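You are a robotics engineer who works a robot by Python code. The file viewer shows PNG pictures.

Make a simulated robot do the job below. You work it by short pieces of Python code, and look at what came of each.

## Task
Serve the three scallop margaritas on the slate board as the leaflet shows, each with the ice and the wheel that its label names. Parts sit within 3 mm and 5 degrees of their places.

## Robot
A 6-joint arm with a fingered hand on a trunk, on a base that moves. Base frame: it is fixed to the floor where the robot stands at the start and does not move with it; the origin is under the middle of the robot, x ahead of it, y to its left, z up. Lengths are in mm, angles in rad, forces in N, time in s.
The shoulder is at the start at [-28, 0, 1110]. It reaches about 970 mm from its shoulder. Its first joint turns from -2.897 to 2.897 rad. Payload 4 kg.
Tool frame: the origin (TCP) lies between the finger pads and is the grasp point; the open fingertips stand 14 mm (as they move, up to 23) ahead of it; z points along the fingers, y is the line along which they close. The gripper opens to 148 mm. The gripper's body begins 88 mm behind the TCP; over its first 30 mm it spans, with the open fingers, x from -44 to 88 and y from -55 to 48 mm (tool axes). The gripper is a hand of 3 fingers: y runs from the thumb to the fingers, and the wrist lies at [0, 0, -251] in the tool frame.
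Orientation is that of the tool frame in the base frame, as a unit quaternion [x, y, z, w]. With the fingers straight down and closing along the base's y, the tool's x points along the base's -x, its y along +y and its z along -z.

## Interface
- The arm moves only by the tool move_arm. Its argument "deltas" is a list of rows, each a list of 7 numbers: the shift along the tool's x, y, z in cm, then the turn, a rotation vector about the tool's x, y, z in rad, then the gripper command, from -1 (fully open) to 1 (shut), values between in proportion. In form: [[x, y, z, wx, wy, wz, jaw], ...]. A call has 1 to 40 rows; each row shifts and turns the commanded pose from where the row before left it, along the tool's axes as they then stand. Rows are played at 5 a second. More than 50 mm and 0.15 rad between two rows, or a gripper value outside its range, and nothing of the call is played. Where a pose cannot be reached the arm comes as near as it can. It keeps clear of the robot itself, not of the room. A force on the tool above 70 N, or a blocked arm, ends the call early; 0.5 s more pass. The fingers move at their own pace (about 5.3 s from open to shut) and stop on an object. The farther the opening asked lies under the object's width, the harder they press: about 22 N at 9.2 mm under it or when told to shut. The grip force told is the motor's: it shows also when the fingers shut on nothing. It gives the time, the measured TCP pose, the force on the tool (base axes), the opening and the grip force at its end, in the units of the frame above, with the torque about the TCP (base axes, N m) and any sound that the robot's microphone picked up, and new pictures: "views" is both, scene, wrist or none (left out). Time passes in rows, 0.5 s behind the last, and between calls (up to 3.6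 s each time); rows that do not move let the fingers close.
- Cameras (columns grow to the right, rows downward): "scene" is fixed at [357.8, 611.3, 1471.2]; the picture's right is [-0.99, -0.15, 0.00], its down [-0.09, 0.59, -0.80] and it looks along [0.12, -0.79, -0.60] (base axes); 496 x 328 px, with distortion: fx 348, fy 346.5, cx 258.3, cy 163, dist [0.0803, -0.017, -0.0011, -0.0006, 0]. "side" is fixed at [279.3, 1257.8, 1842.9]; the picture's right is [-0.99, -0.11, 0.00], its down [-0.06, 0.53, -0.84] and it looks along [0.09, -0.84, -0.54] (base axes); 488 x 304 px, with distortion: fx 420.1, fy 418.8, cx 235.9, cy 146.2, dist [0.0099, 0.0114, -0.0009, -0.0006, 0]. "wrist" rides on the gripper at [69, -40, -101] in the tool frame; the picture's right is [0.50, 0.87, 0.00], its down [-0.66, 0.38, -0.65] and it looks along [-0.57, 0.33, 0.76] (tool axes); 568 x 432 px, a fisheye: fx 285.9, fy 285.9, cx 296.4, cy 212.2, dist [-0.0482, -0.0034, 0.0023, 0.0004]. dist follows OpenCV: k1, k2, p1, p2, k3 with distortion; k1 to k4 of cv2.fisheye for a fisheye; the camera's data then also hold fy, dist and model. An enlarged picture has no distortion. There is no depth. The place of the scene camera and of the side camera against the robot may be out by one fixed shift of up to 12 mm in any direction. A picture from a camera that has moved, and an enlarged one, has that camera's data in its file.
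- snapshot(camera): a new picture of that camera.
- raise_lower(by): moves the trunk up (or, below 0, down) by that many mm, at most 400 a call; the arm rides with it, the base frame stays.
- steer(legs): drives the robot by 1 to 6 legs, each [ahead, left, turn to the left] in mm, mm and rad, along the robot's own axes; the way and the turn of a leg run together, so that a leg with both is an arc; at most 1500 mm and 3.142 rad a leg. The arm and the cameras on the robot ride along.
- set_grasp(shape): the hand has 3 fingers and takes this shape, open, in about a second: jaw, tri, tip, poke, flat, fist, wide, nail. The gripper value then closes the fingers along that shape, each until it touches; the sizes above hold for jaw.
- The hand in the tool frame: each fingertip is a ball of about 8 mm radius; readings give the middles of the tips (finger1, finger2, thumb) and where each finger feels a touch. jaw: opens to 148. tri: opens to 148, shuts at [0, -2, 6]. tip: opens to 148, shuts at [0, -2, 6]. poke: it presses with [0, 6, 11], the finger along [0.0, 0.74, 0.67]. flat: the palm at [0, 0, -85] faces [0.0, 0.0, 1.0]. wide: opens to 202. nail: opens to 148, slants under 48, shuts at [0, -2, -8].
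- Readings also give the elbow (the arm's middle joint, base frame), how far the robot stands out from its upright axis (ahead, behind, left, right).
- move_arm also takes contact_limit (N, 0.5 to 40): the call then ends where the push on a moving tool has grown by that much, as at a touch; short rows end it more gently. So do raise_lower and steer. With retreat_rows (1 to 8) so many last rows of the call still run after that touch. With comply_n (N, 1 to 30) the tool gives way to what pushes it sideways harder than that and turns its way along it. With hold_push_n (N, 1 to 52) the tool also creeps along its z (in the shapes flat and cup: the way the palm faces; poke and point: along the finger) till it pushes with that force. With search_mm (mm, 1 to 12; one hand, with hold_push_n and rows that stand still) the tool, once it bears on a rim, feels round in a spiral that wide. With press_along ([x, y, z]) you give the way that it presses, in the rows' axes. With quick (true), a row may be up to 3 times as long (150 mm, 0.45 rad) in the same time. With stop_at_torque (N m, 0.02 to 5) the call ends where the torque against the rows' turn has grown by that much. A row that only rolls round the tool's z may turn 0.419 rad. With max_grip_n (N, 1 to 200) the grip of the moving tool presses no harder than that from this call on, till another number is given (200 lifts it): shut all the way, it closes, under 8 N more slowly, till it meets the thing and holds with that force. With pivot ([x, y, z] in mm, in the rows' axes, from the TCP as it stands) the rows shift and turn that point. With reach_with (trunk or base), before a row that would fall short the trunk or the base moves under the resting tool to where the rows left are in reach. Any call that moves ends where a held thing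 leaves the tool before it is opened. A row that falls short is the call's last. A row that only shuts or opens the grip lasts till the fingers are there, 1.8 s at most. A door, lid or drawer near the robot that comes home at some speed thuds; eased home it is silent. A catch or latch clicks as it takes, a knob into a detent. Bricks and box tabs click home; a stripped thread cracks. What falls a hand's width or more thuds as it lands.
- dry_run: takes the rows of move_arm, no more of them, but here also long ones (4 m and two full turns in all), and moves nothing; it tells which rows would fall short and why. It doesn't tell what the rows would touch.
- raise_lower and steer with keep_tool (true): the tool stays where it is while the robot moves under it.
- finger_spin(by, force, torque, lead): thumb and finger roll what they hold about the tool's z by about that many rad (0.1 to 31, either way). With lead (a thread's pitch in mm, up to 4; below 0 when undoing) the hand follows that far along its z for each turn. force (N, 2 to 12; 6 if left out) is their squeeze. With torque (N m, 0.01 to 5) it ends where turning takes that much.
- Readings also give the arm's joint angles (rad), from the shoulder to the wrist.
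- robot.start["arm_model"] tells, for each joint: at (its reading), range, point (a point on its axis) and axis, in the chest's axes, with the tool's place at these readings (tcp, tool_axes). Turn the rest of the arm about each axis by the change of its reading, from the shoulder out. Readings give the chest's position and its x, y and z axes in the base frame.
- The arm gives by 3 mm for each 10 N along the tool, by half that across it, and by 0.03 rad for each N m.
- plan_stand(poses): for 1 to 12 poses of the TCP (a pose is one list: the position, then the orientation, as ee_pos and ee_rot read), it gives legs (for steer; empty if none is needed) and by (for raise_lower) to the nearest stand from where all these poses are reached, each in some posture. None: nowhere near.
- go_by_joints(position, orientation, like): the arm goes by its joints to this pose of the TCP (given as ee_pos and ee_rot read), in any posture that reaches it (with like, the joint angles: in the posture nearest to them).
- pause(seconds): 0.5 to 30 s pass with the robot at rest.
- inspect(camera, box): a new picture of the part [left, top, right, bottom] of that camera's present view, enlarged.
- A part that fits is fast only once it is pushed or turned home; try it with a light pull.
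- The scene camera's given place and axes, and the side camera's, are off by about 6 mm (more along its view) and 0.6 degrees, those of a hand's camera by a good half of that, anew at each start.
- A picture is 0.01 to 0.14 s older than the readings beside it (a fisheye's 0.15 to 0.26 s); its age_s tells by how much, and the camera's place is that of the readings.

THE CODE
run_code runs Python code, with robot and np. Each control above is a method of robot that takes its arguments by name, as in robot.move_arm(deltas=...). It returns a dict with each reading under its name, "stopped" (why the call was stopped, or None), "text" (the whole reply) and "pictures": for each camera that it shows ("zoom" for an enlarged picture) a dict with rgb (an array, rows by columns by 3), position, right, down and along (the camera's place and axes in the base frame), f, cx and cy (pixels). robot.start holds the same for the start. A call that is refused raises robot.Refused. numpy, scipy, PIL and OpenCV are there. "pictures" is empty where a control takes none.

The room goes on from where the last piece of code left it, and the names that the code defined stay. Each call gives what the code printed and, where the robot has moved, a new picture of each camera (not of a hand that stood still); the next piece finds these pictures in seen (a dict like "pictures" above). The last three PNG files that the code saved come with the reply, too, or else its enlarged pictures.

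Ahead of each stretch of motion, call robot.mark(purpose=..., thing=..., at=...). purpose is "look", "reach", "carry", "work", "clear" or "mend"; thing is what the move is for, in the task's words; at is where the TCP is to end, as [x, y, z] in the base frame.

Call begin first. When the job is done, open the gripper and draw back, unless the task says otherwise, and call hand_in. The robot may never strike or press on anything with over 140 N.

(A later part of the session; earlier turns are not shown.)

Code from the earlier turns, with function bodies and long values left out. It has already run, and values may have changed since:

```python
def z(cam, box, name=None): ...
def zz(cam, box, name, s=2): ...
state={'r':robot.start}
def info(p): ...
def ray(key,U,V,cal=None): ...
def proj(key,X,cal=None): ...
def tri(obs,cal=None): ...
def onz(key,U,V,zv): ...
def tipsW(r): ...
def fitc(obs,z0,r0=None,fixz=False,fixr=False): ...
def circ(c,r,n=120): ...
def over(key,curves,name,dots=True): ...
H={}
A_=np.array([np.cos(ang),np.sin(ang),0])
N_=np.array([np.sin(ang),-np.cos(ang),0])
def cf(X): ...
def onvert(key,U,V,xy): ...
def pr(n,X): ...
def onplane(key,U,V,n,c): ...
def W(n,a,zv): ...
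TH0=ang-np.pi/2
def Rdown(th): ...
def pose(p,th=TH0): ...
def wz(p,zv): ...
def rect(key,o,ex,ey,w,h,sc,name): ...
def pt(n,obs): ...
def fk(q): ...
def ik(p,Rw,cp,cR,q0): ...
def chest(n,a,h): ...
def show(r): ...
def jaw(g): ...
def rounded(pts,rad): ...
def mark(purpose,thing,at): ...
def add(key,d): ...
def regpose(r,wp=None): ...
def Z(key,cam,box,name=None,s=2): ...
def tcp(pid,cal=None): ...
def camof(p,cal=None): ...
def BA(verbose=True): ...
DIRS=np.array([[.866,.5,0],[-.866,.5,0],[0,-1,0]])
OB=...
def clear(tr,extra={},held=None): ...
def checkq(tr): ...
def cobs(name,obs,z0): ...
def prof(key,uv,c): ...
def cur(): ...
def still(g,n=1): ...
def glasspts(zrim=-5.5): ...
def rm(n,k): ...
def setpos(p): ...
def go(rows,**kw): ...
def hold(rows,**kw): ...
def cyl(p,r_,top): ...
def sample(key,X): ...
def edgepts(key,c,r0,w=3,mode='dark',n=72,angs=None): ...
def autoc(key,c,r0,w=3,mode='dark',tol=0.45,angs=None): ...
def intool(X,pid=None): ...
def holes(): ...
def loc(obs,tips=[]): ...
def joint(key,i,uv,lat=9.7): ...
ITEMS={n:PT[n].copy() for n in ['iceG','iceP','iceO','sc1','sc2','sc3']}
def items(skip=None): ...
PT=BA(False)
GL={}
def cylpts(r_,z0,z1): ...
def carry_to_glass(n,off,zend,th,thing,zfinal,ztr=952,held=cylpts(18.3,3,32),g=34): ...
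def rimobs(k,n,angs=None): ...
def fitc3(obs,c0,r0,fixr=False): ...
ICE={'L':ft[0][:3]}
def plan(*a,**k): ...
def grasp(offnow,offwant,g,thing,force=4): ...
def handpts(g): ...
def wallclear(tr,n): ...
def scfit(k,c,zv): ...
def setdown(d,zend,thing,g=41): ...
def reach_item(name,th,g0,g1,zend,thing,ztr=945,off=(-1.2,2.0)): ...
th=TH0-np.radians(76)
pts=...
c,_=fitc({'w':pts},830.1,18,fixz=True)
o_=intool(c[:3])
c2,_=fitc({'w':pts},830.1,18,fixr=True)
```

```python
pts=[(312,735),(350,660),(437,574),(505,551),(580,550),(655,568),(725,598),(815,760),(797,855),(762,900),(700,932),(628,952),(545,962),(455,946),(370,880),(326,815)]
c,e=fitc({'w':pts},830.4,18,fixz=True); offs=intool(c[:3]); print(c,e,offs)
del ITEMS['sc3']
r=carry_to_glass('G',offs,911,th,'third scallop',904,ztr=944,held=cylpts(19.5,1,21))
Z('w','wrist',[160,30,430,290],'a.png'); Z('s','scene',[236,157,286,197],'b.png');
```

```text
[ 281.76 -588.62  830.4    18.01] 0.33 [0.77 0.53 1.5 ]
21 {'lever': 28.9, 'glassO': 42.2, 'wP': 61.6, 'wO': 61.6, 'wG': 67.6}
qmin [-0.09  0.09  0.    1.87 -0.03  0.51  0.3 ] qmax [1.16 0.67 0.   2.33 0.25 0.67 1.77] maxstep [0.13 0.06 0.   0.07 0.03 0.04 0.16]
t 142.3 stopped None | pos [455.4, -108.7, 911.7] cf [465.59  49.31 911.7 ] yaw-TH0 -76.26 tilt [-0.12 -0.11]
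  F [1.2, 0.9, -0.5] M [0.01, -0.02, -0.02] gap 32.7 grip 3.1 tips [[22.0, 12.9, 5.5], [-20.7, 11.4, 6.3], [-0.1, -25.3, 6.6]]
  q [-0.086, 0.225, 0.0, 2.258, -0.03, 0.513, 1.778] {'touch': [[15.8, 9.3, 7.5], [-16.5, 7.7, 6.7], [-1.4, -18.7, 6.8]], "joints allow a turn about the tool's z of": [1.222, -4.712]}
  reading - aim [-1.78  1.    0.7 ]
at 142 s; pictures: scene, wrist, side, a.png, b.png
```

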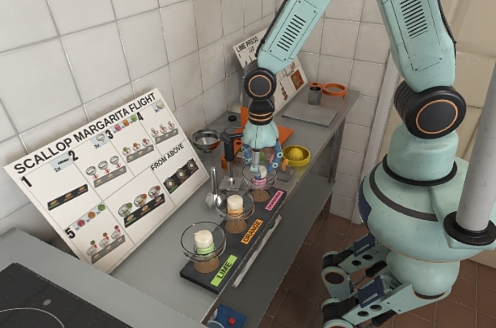

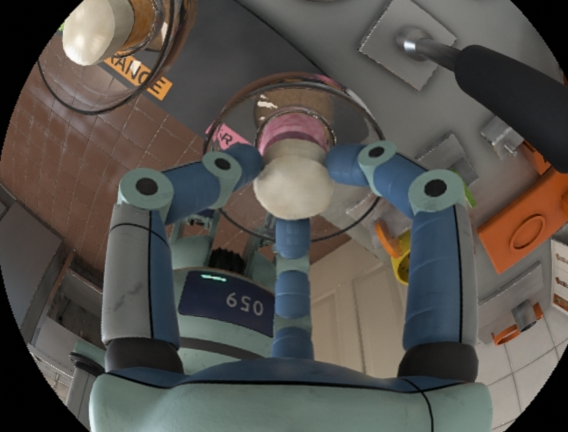

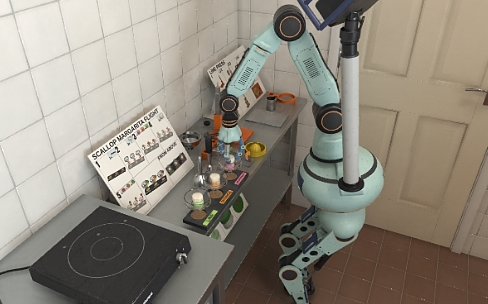

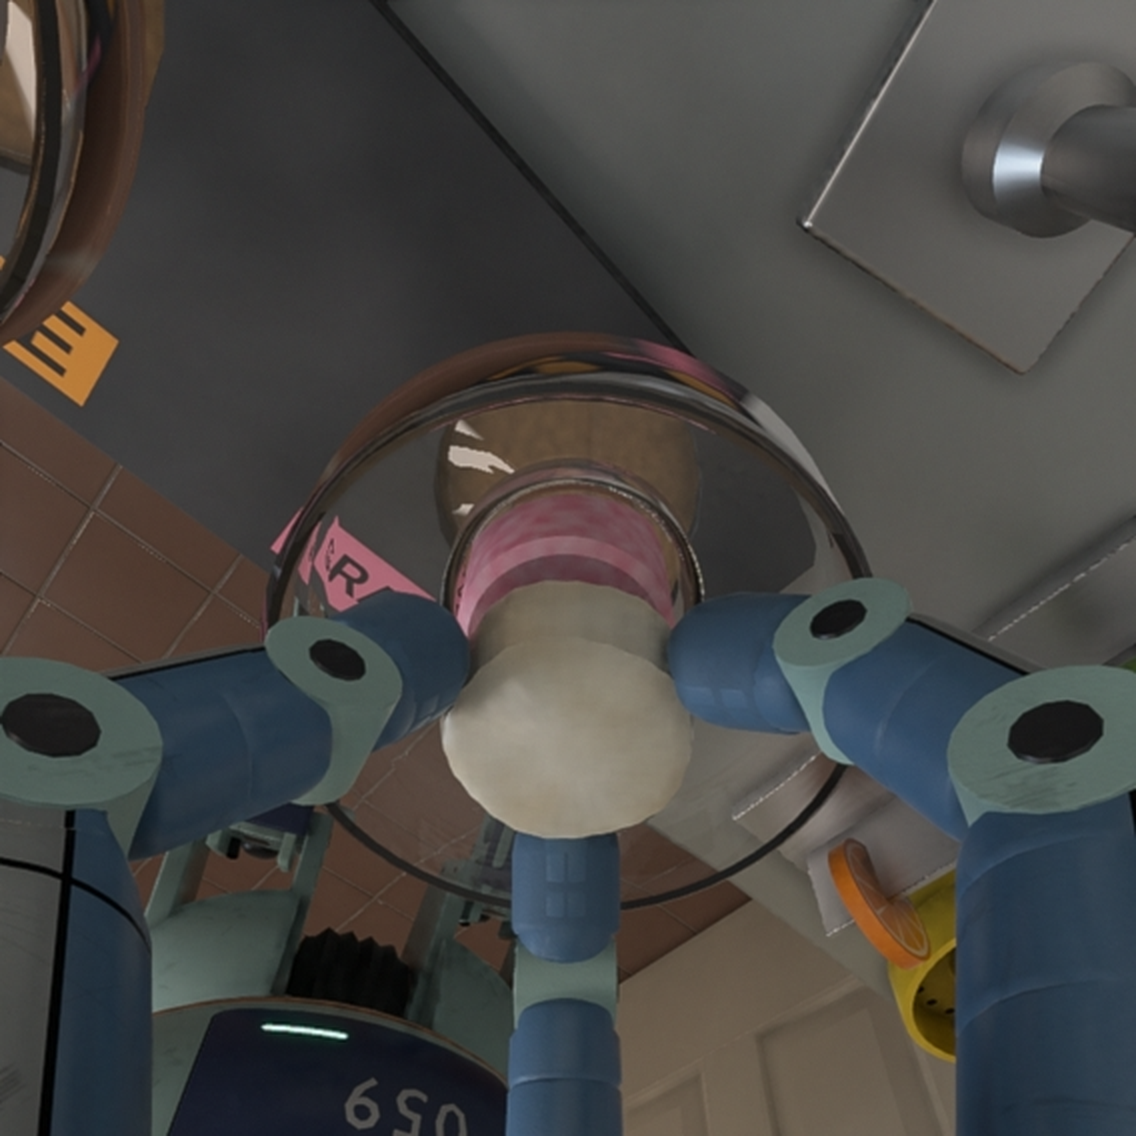

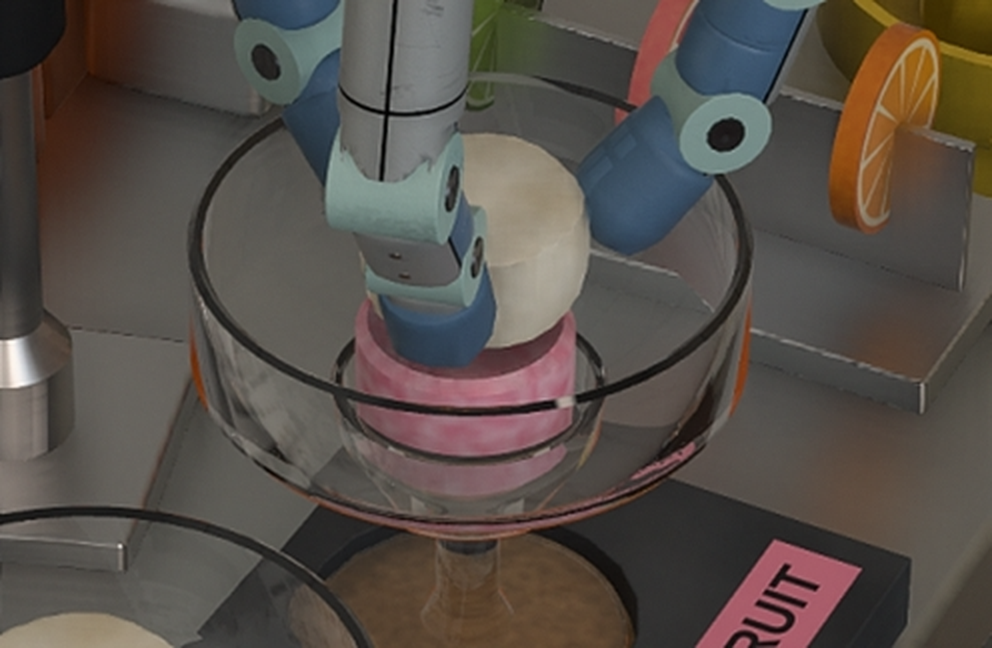

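```python
for k in ['O1','O2','G3','rackA','rackB','rackC','fin_end']: print(k,proj('w',PT[k])[0],proj('s',PT[k])[0])
obs=[('w','O1',(118,342)),('w','O2',(83,405)),('w','G3',(271,549))]
loc(obs)
rim=[(272,600),(340,475),(570,386),(700,413),(820,510),(862,570),(330,805),(400,868),(500,903),(640,904),(750,863),(838,770)]
print(fitc({'w':rim},900.58,45.3,fixz=True), GL['G'])
wp=[(443,735),(462,695),(503,654),(540,642),(575,641),(612,650),(646,666),(690,750),(682,790),(665,812),(634,828),(598,837),(558,839),(513,832),(472,800),(450,770)]
sp=[(470,134),(500,134),(535,143),(560,160),(578,183),(585,210),(577,233),(555,251),(525,261),(495,264)]
print(fitc({'w':wp,'s':sp},909,18)); print(fitc({'w':wp},909.5,18,fixr=True)); print(fitc3({'w':wp,'s':sp},[457,-110,909],18)); print(ICE['G'],cur()[0]+cur()[1].apply(offs))
```

```text
O1 [120.2  345.63] [ 434.59 1003.21]
O2 [ 84.71 410.19] [ 528.01 1037.11]
G3 [271.54 552.14] [652.02 865.49]
rackA [740.41 820.16] [922.37 382.36]
rackB [849.92 910.37] [1044.08  215.7 ]
rackC [1249.5   676.25] [457.56  35.93]
fin_end [832.53 940.59] [970.13 145.5 ]
loc [ 456.48 -110.06  911.03] d [ 1.08 -1.36 -0.67] [-0.01  0.    0.  ] res [ 0.31 -0.43  0.04  0.58 -0.25 -0.11]
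(array([ 458.13, -110.13,  900.58,   45.01]), 0.33) [ 457.9  -110.3   900.58]
(array([ 456.1 , -110.85,  908.42,   17.95]), 0.57)
(array([ 456.38, -110.89,  909.17,   18.  ]), 0.37)
(array([ 456.16, -110.75,  908.57,   17.94]), array([-0.81,  0.38]), 0.57)
[ 458.32 -109.24  884.55] [ 457.2  -110.66  909.53]
at 142 s; pictures: none, as the robot has not moved
```

```python
r=setdown([1.9,1.0],904.7,'third scallop')
Z('w','wrist',[160,30,430,290],'a.png'); Z('s','scene',[236,157,286,197],'b.png');
```

```text
t 143.6 stopped stopped in row 4: the force on the tool changed by as much as was asked; the commanded pose now lies on the row's line, as far along as the tool got | pos [457.1, -108.6, 906.9] cf [467.16  49.97 906.9 ] yaw-TH0 -76.26 tilt [-0.01 -0.11]
  F [0.3, 0.0, 1.2] M [-0.01, 0.01, -0.01] gap 33.0 grip 2.9 tips [[22.0, 12.9, 5.5], [-20.7, 11.4, 6.3], [-0.1, -25.3, 6.6]]
  q [-0.089, 0.243, 0.0, 2.255, -0.03, 0.501, 1.782] {'touch': [[16.6, 9.4, 7.0], [-15.6, 8.3, 6.5], [-0.6, -19.0, 6.9]], "joints allow a turn about the tool's z of": [1.222, -4.712], 'stopped in row 4': "the force on the tool changed by as much as was asked; the commanded pose now lies on the row's line, as far along as the tool got"}
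  reading - aim [-1.28  0.46  0.  ]
at 144 s; pictures: scene, wrist, side, a.png, b.png
```

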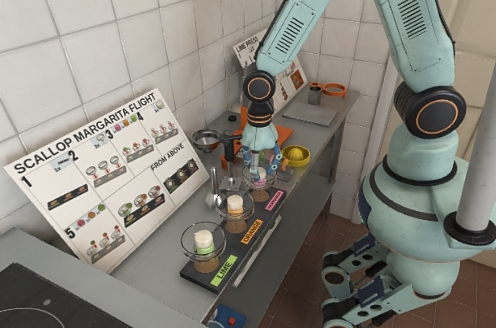

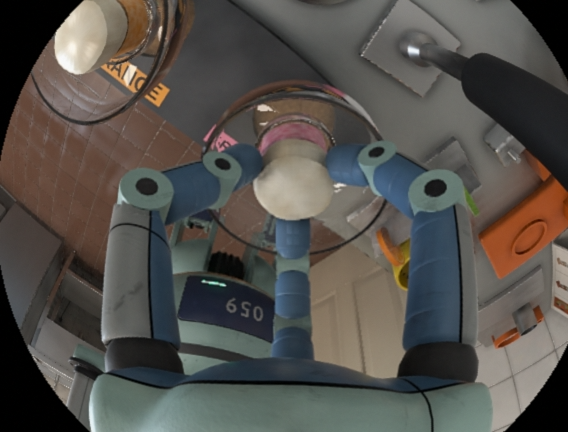

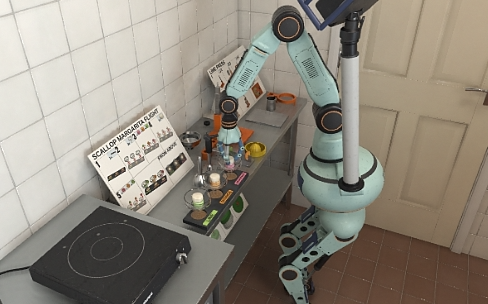

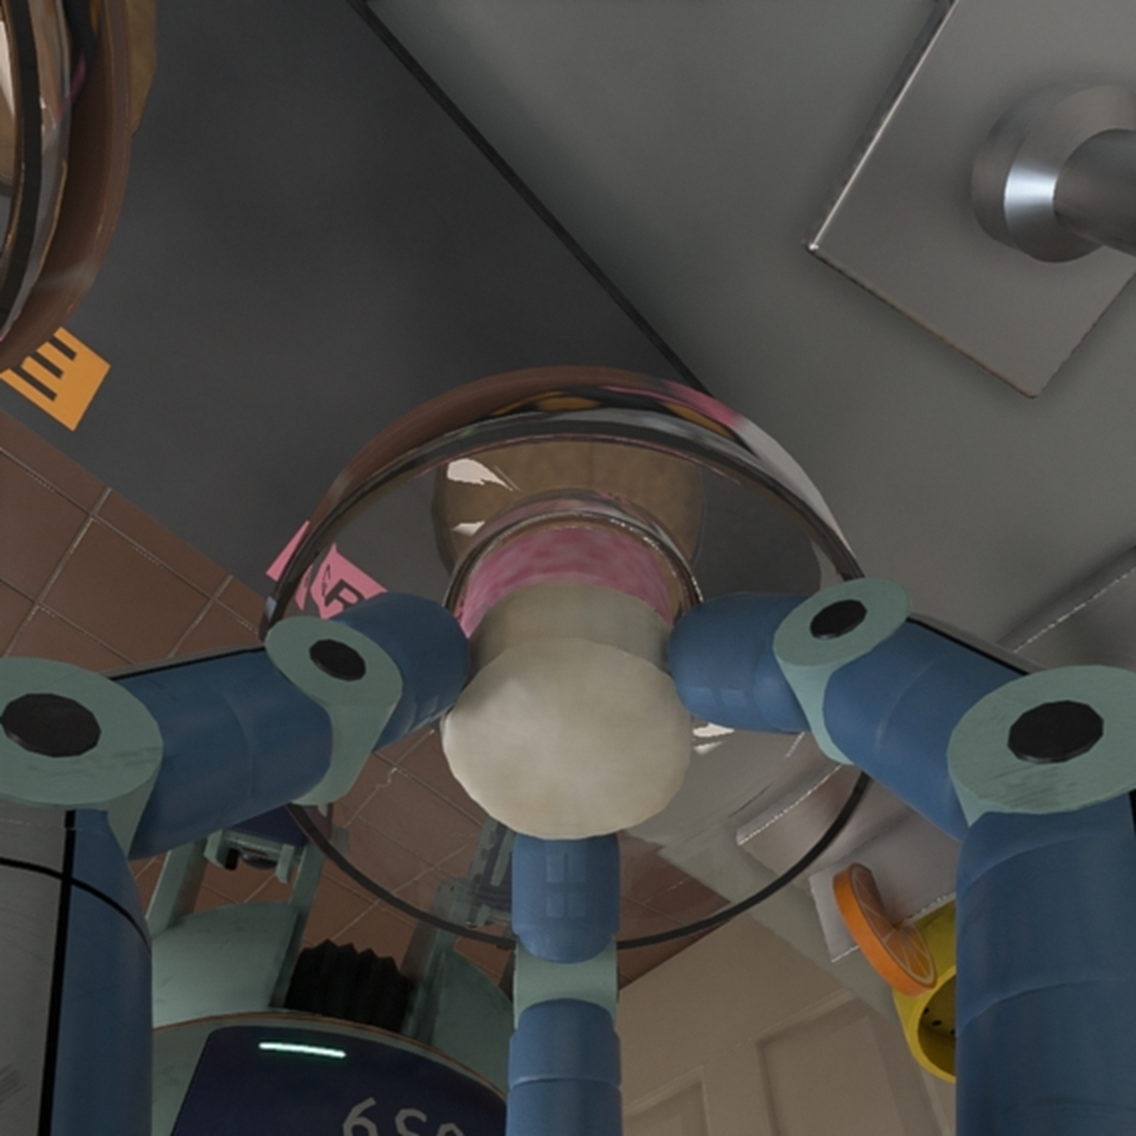

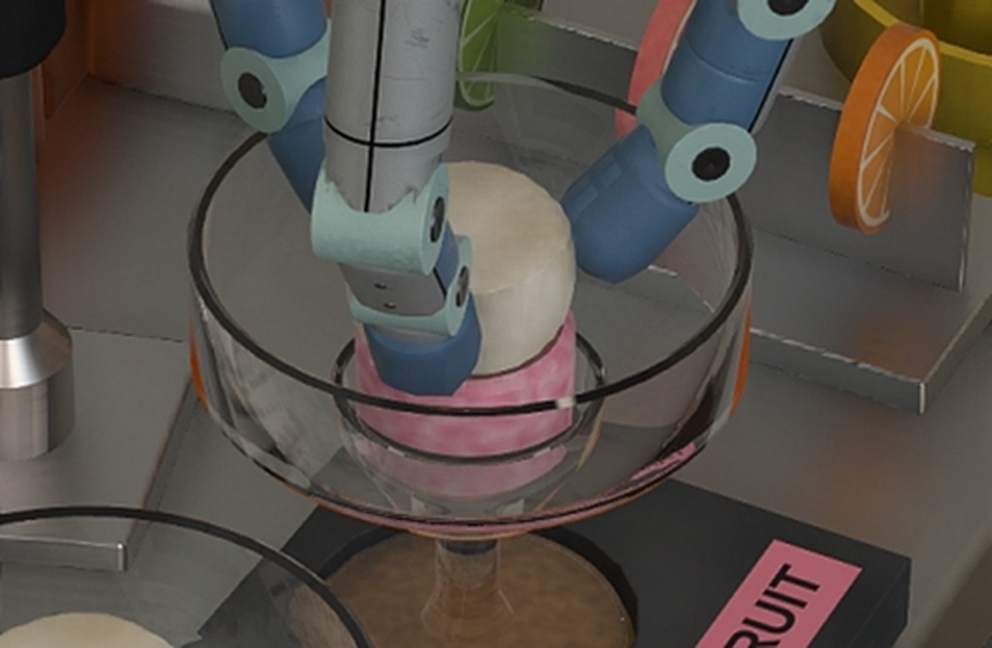

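```python
mark('clear','third scallop',cur()[0])
r=hold(still(43,2))
Z('w','wrist',[160,30,430,290],'a.png'); Z('s','scene',[236,157,286,197],'b.png'); Z('s2','scene',[245,143,305,187],'c.png');
```

```text
t 144.8 stopped None | pos [457.1, -108.6, 906.5] cf [467.16  49.97 906.5 ] yaw-TH0 -76.26 tilt [-0.01 -0.11]
  F [-0.4, -0.2, -0.3] M [-0.01, -0.01, 0.01] gap 42.5 grip 0.0 tips [[25.7, 14.8, 6.5], [-25.5, 14.4, 6.4], [-0.2, -28.7, 5.9]]
  q [-0.089, 0.243, 0.0, 2.255, -0.031, 0.501, 1.782] {'mean force': [-0.04, 0.0, 0.74], "joints allow a turn about the tool's z of": [1.222, -4.712]}
at 145 s; pictures: scene, wrist, side, a.png, b.png, c.png
```

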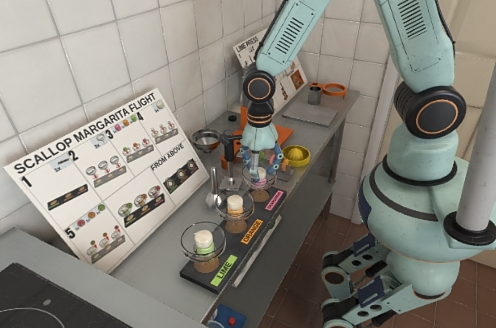

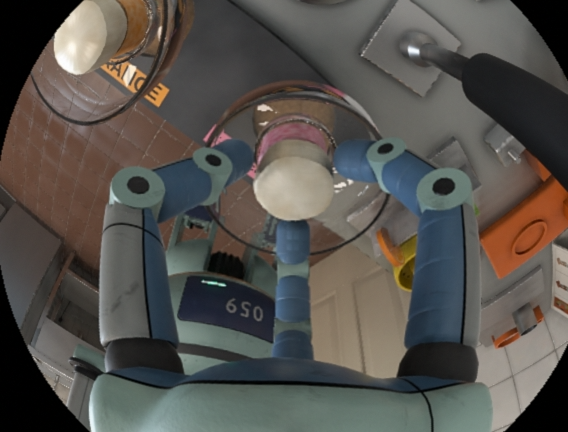

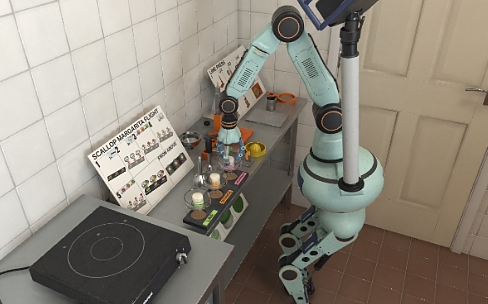

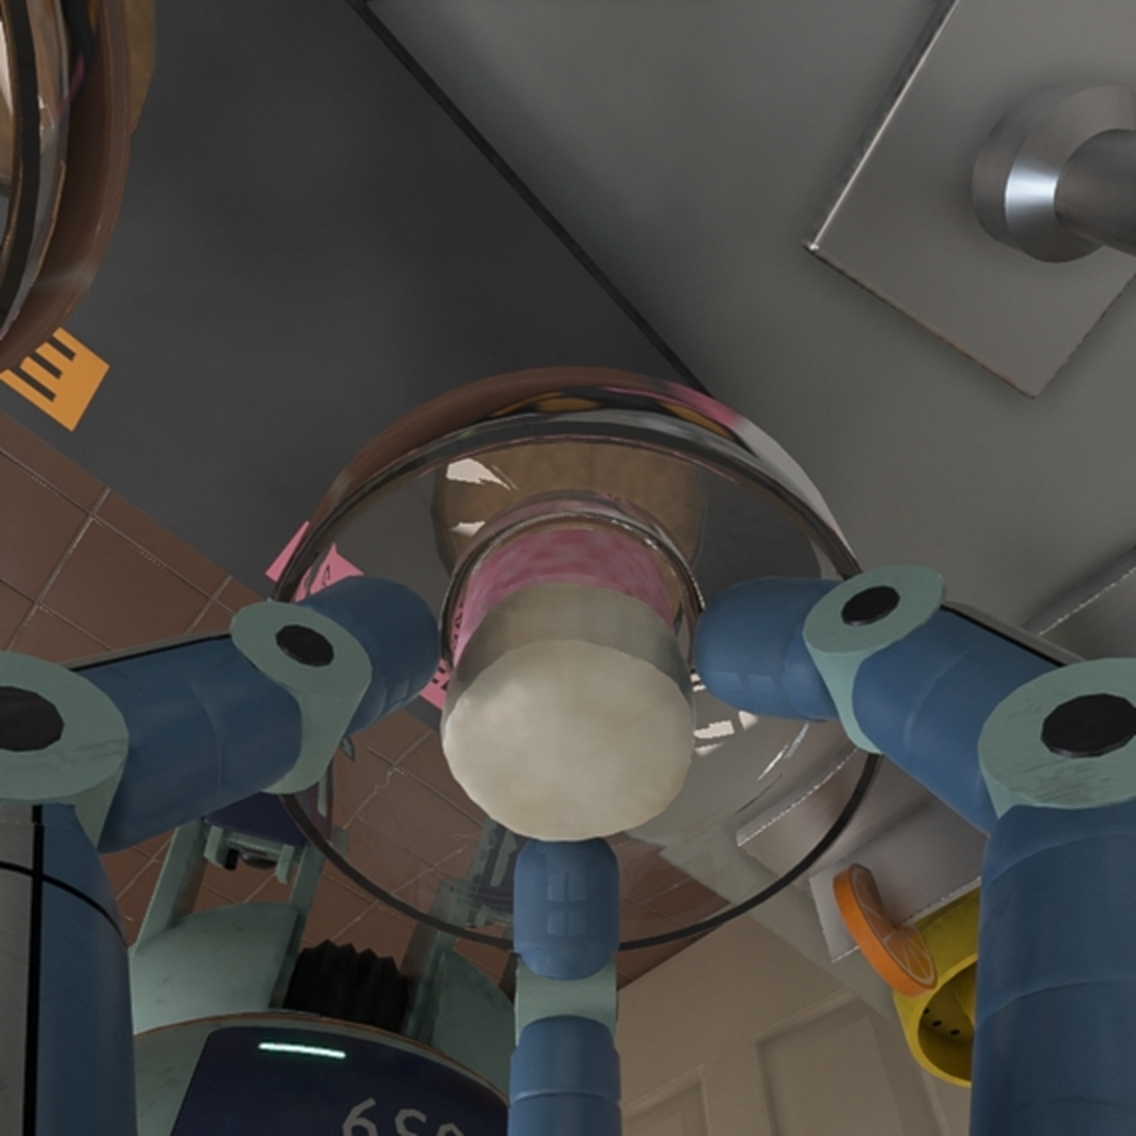

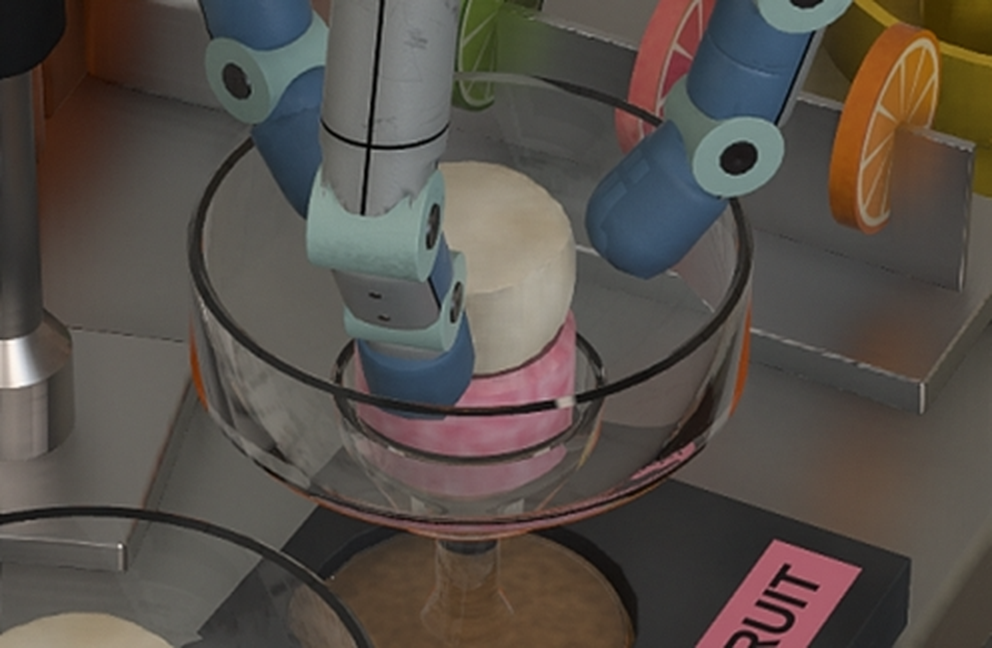

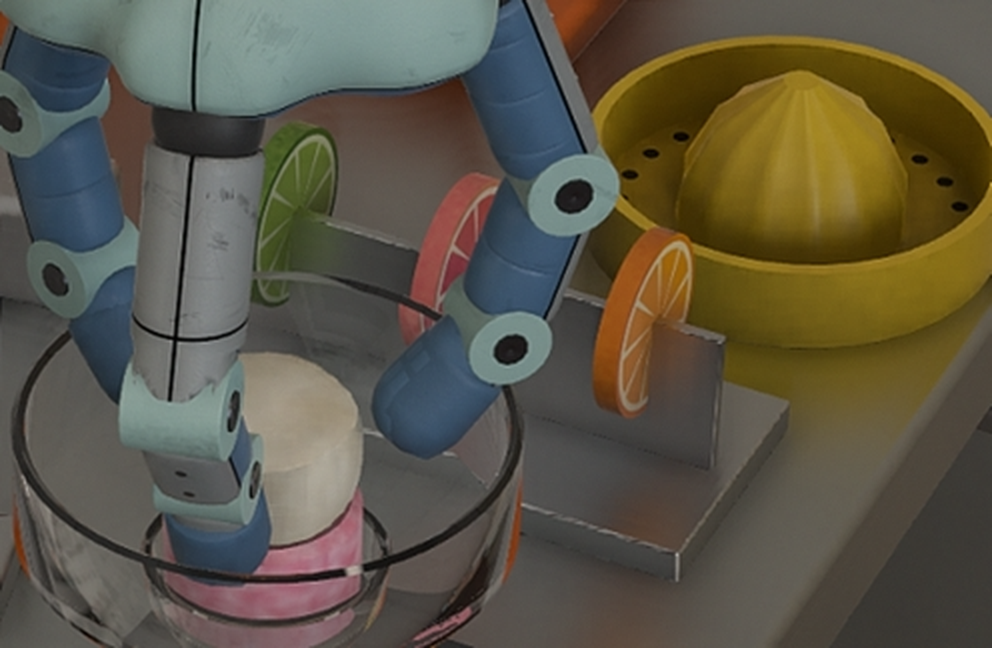

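```python
Z('l5','scene',[60,198,135,270],'a.png'); Z('la','scene',[145,140,205,198],'b.png'); Z('wz','wrist',[365,222,425,282],'c.png');
for k in ['wO','wP','wG','fin_end']: print(k,PT[k],cf(PT[k]))
for k in 'LOG': print(k,cf(GL[k]),cf(wz(H[k],819)))
print(OB); print(DIRS)
```

```text
wO [ 394.35 -233.93  841.06] [449.77 -89.11 841.06]
wP [ 433.02 -249.29  841.03] [491.35 -90.71 841.03]
wG [ 472.34 -262.64  841.19] [532.87 -90.18 841.19]
fin_end [ 380.5  -228.37  841.58] [434.86 -88.48 841.58]
L [466.78 308.16 900.58] [466.8  307.27 819.  ]
O [467.06 178.22 900.58] [466.85 177.67 819.  ]
G [468.48  48.63 900.58] [467.55  49.18 819.  ]
{'column': (687, -280, 16, 1062), 'colbase': (687, -280, 27, 903), 'lever': (572.5, 28.5, 13, 971), 'ram': (567, 112, 8, 926), 'rambase': (567, 112, 31, 845), 'funnel': (737, -93, 56, 856), 'cup': (554, -604, 28, 863), 'reamer': (459, -192, 48, 840), 'block': (597, -97, 22, 842), 'wG': (535, -95, 20, 862), 'wP': (494, -95, 20, 862), 'wO': (453, -95, 20, 862), 'glassL': (np.float64(466.77997951544273), np.float64(308.15546924168456), 46.4, 905), 'glassO': (np.float64(467.05594872270825), np.float64(178.21707483496334), 46.4, 905), 'glassG': (np.float64(467.7282129260981), np.float64(47.68862482636085), 46.3, 901.5)}
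[[ 0.87  0.5   0.  ]
 [-0.87  0.5   0.  ]
 [ 0.   -1.    0.  ]]
at 145 s; pictures: a.png, b.png, c.png
```

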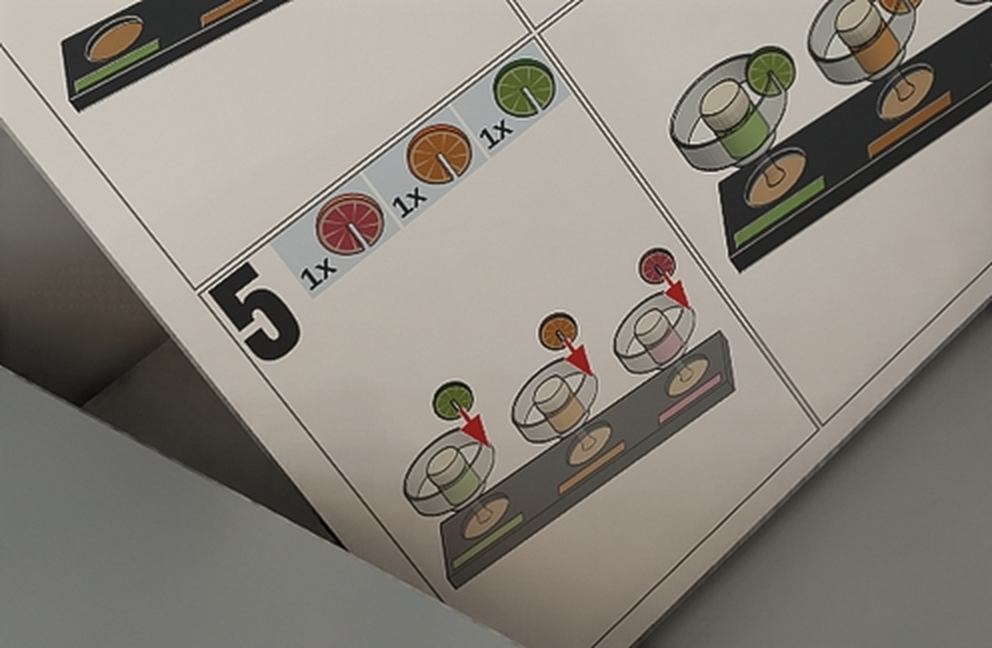

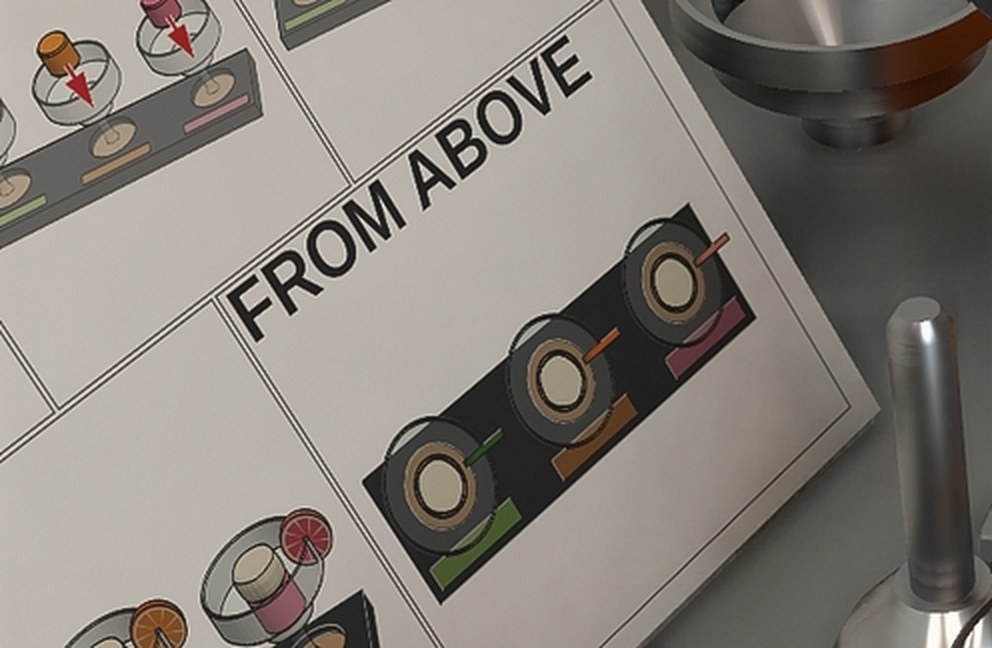

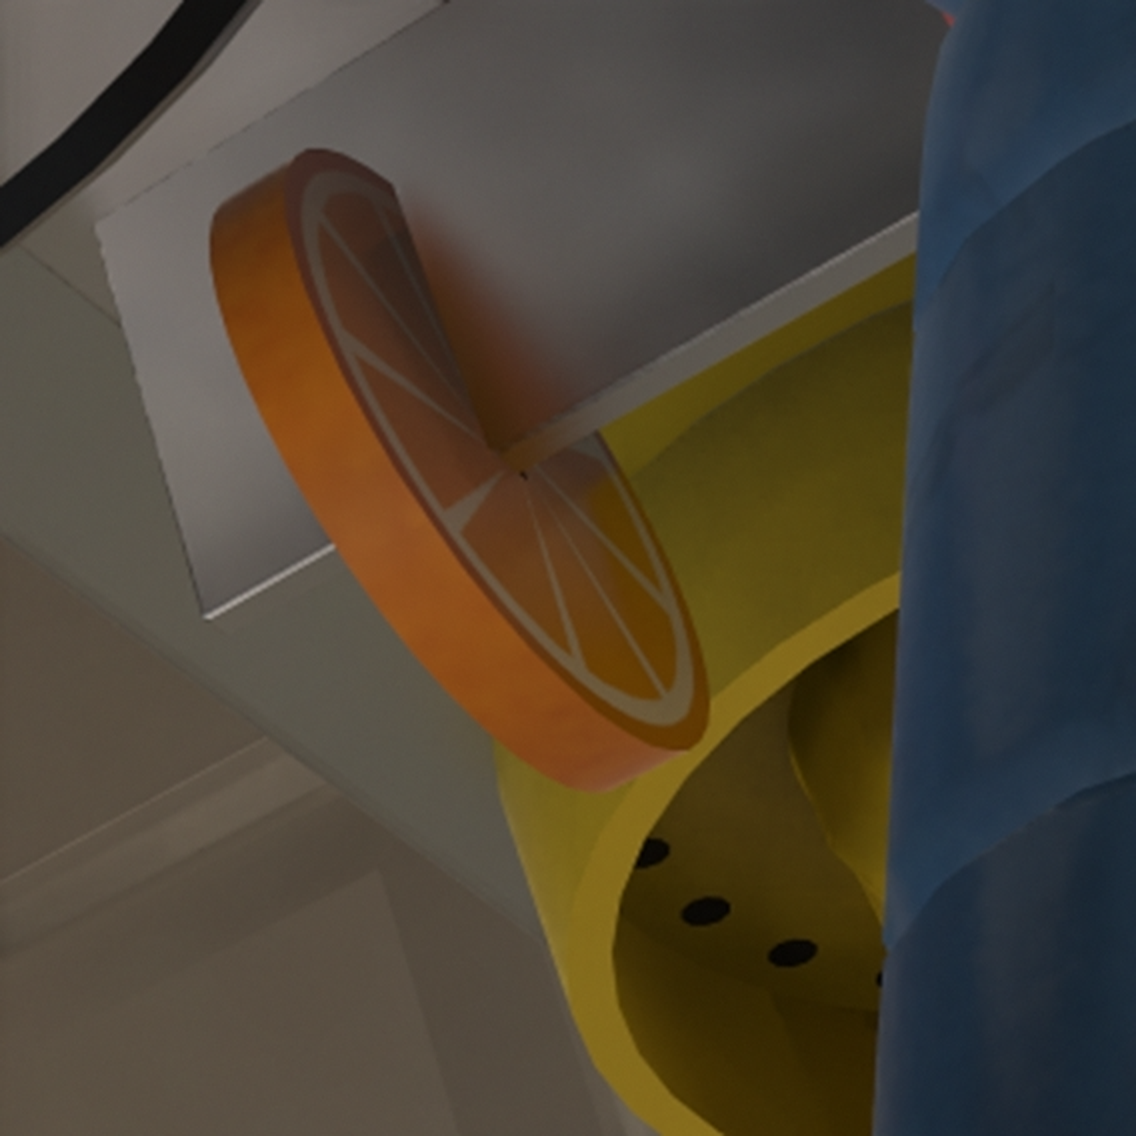

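```python
loc([('w','O1',(110,366)),('w','O2',(74,430)),('w','G3',(266,573))])
OB['glassG']=cyl(GL['G'],46.4,905)
WH={k:PT[k]+3*N_ for k in ['wO','wP','wG']}
for k in WH: OB.pop(k,None)
def wheelclear(tr,centres,held=None):
    out={}
    for k,c in centres.items():
        b=1e9
        for p,Rn,g in tr:
            hp=handpts(g)
            if held is not None: hp=np.r_[hp,held]
            X=p+Rn.apply(hp[:,:3])-c; dn=np.abs(X@N_)-3; dr=np.hypot(X@A_,X[:,2])-20
            d=np.where((dn>0)&(dr>0),np.hypot(dn,dr),np.maximum(dn,dr))-hp[:,3]; b=min(b,d.min())
        out[k]=round(float(b),1)
    return out
RW=Rdown(TH0); print(RW.as_matrix())
p0=cur()[0]; tgt=wz(WH['wG'],880)-RW.apply([0,-3.5,0])
rows=plan([wz(p0,942),W(cf(tgt)[0]-12,-75,936),wz(tgt,905),tgt],TH0,44,26,rad=[0,18,40,18,0],vmax=30,v0=4,acc=5,v1=4,turn=(0.75,3.3),grip=(1.0,3))
print(len(rows),clear(state['traj'][3:]),wheelclear(state['traj'],WH),wallclear(state['traj'],'G')); checkq(state['traj'])
for p,Rn,g in state['traj']: print(cf(p),round(g,1),np.degrees((RW.inv()*Rn).as_rotvec()[2]).round(1))
```

```text
loc [ 459.26 -109.18  905.49] d [ 2.16 -0.58 -1.01] [-0.02 -0.01 -0.01] res [ 0.2  -0.14  0.38  0.24 -0.5  -0.39]
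[[ 0.33  0.94  0.  ]
 [ 0.94 -0.33  0.  ]
 [ 0.    0.   -1.  ]]
16 {'lever': 11.7, 'glassG': 19.6, 'block': 33.1, 'reamer': 69.3, 'glassO': 71.3} {'wO': 52.0, 'wP': 16.3, 'wG': 10.9} 4.3
qmin [-0.09  0.16  0.    2.13 -0.03  0.49 -0.05] qmax [0.31 0.37 0.   2.25 0.09 0.61 1.77] maxstep [0.05 0.04 0.   0.02 0.01 0.04 0.19]
[469.39  50.14 911.55] 44.0 76.0
[469.39  50.14 922.11] 44.0 76.0
[470.93  46.81 936.38] 44.0 75.0
[478.53  30.41 941.05] 43.0 69.0
[486.17  13.91 940.26] 41.2 61.7
[492.77  -0.32 939.58] 39.4 54.4
[498.86 -13.47 938.95] 37.5 47.0
[504.72 -26.13 938.34] 35.5 39.7
[510.55 -38.7  937.74] 33.6 32.3
[516.57 -51.5  936.56] 31.7 25.0
[523.08 -64.74 933.65] 29.8 17.6
[530.3  -78.02 926.51] 27.9 10.3
[536.42 -86.45 911.06] 26.3 3.6
[538.92 -89.62 896.58] 26.0 -0.0
[539.37 -90.18 886.05] 26.0 -0.0
[539.37 -90.18 880.  ] 26.0 -0.0
at 145 s; pictures: none, as the robot has not moved
```

```python
rows=plan([wz(p0,944),W(492,-62,942),wz(tgt,912),tgt],TH0,44,26,rad=[0,18,50,22,0],vmax=30,v0=4,acc=5,v1=4,turn=(0.75,3.3),grip=(1.0,3))
c=clear(state['traj'][3:]); print(len(rows),c,wheelclear(state['traj'],WH),wallclear(state['traj'],'G')); checkq(state['traj'])
assert min(c.values())>15
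mark('reach','lime wheel',wz(tgt,858))
r=go(rows)
Z('w','wrist',[160,30,430,290],'a.png'); Z('s','scene',[245,138,305,187],'b.png');
```

```text
16 {'lever': 22.3, 'glassG': 23.4, 'block': 33.1, 'reamer': 69.3, 'glassO': 73.4} {'wO': 52.0, 'wP': 16.3, 'wG': 10.9} 4.4
qmin [-0.09  0.14  0.    2.13 -0.03  0.49 -0.05] qmax [0.31 0.37 0.   2.26 0.09 0.6  1.77] maxstep [0.05 0.05 0.   0.04 0.01 0.04 0.19]
t 148.4 stopped None | pos [476.6, -264.9, 881.0] cf [537.64 -90.89 881.  ] yaw-TH0 -0.16 tilt [-0.03 -0.16]
  F [-0.6, 0.3, -0.3] M [-0.03, -0.01, 0.0] gap 25.0 grip 0.0 tips [[18.0, 10.8, 5.6], [-17.7, 10.4, 5.7], [0.0, -20.2, 6.2]]
  q [0.311, 0.37, 0.0, 2.14, 0.089, 0.49, -0.045] {"joints allow a turn about the tool's z of": [2.967, -2.967]}
  reading - aim [-1.86 -0.1   1.  ]
at 148 s; pictures: scene, wrist, side, a.png, b.png
```

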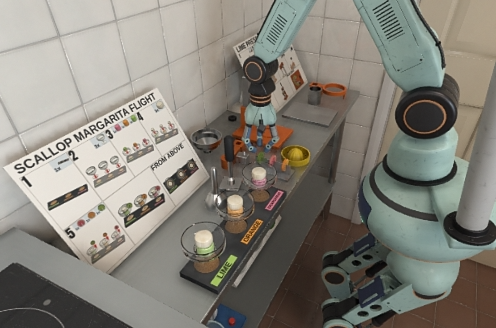

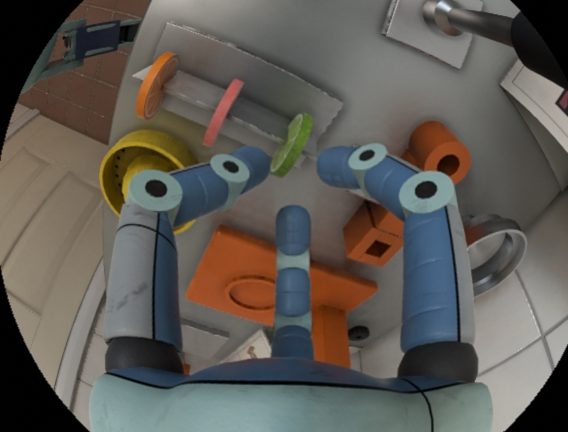

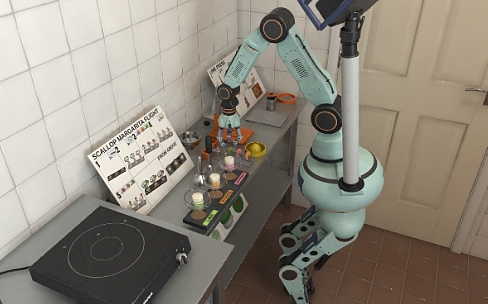

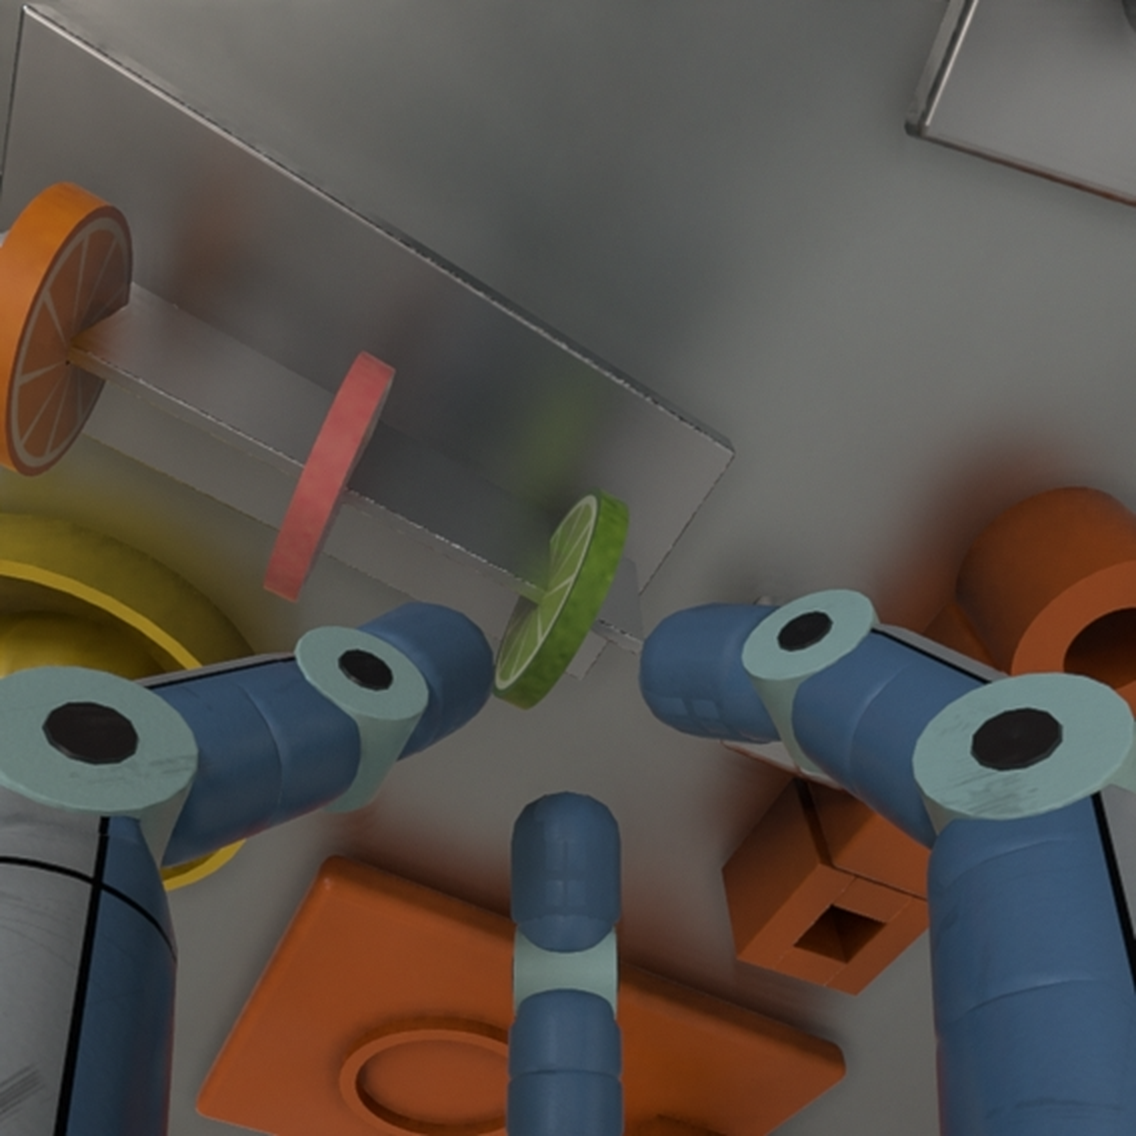

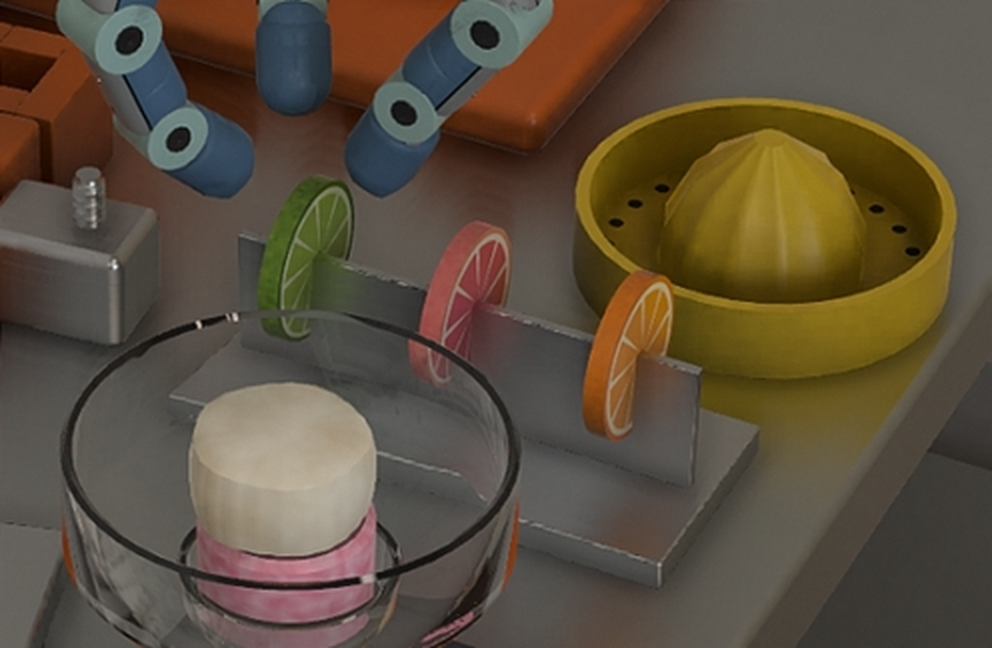

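```python
for k in ['rackA','rackB','rackC','fin_end','wG','wP','wO','pin']: print(k,cf(PT[k]),proj('w',PT[k])[0],proj('s',PT[k])[0])
Z('w2','wrist',[252,105,332,185],'a.png'); Z('s2','scene',[254,147,276,167],'b.png'); Z('w3','wrist',[120,15,260,155],'c.png');
```

```text
rackA [429.99 -59.9  807.23] [23.87 11.24] [659.45 563.  ]
rackB [ 430.05 -117.98  807.18] [-23.6  380.52] [758.68 427.11]
rackC [ 558.07 -118.14  807.19] [578.97 682.08] [280.46 280.53]
fin_end [434.86 -88.48 841.58] [-88.35 270.39] [698.39 369.87]
wG [532.87 -90.18 841.19] [534.94 606.68] [320.22 252.35]
wP [491.35 -90.71 841.03] [304.61 489.54] [479.38 299.49]
wO [449.77 -89.11 841.06] [ 28.63 334.57] [639.63 352.24]
pin [597.46 -92.92 841.39] [813.06 766.3 ] [ 88.51 174.48]
at 148 s; pictures: a.png, b.png, c.png
```

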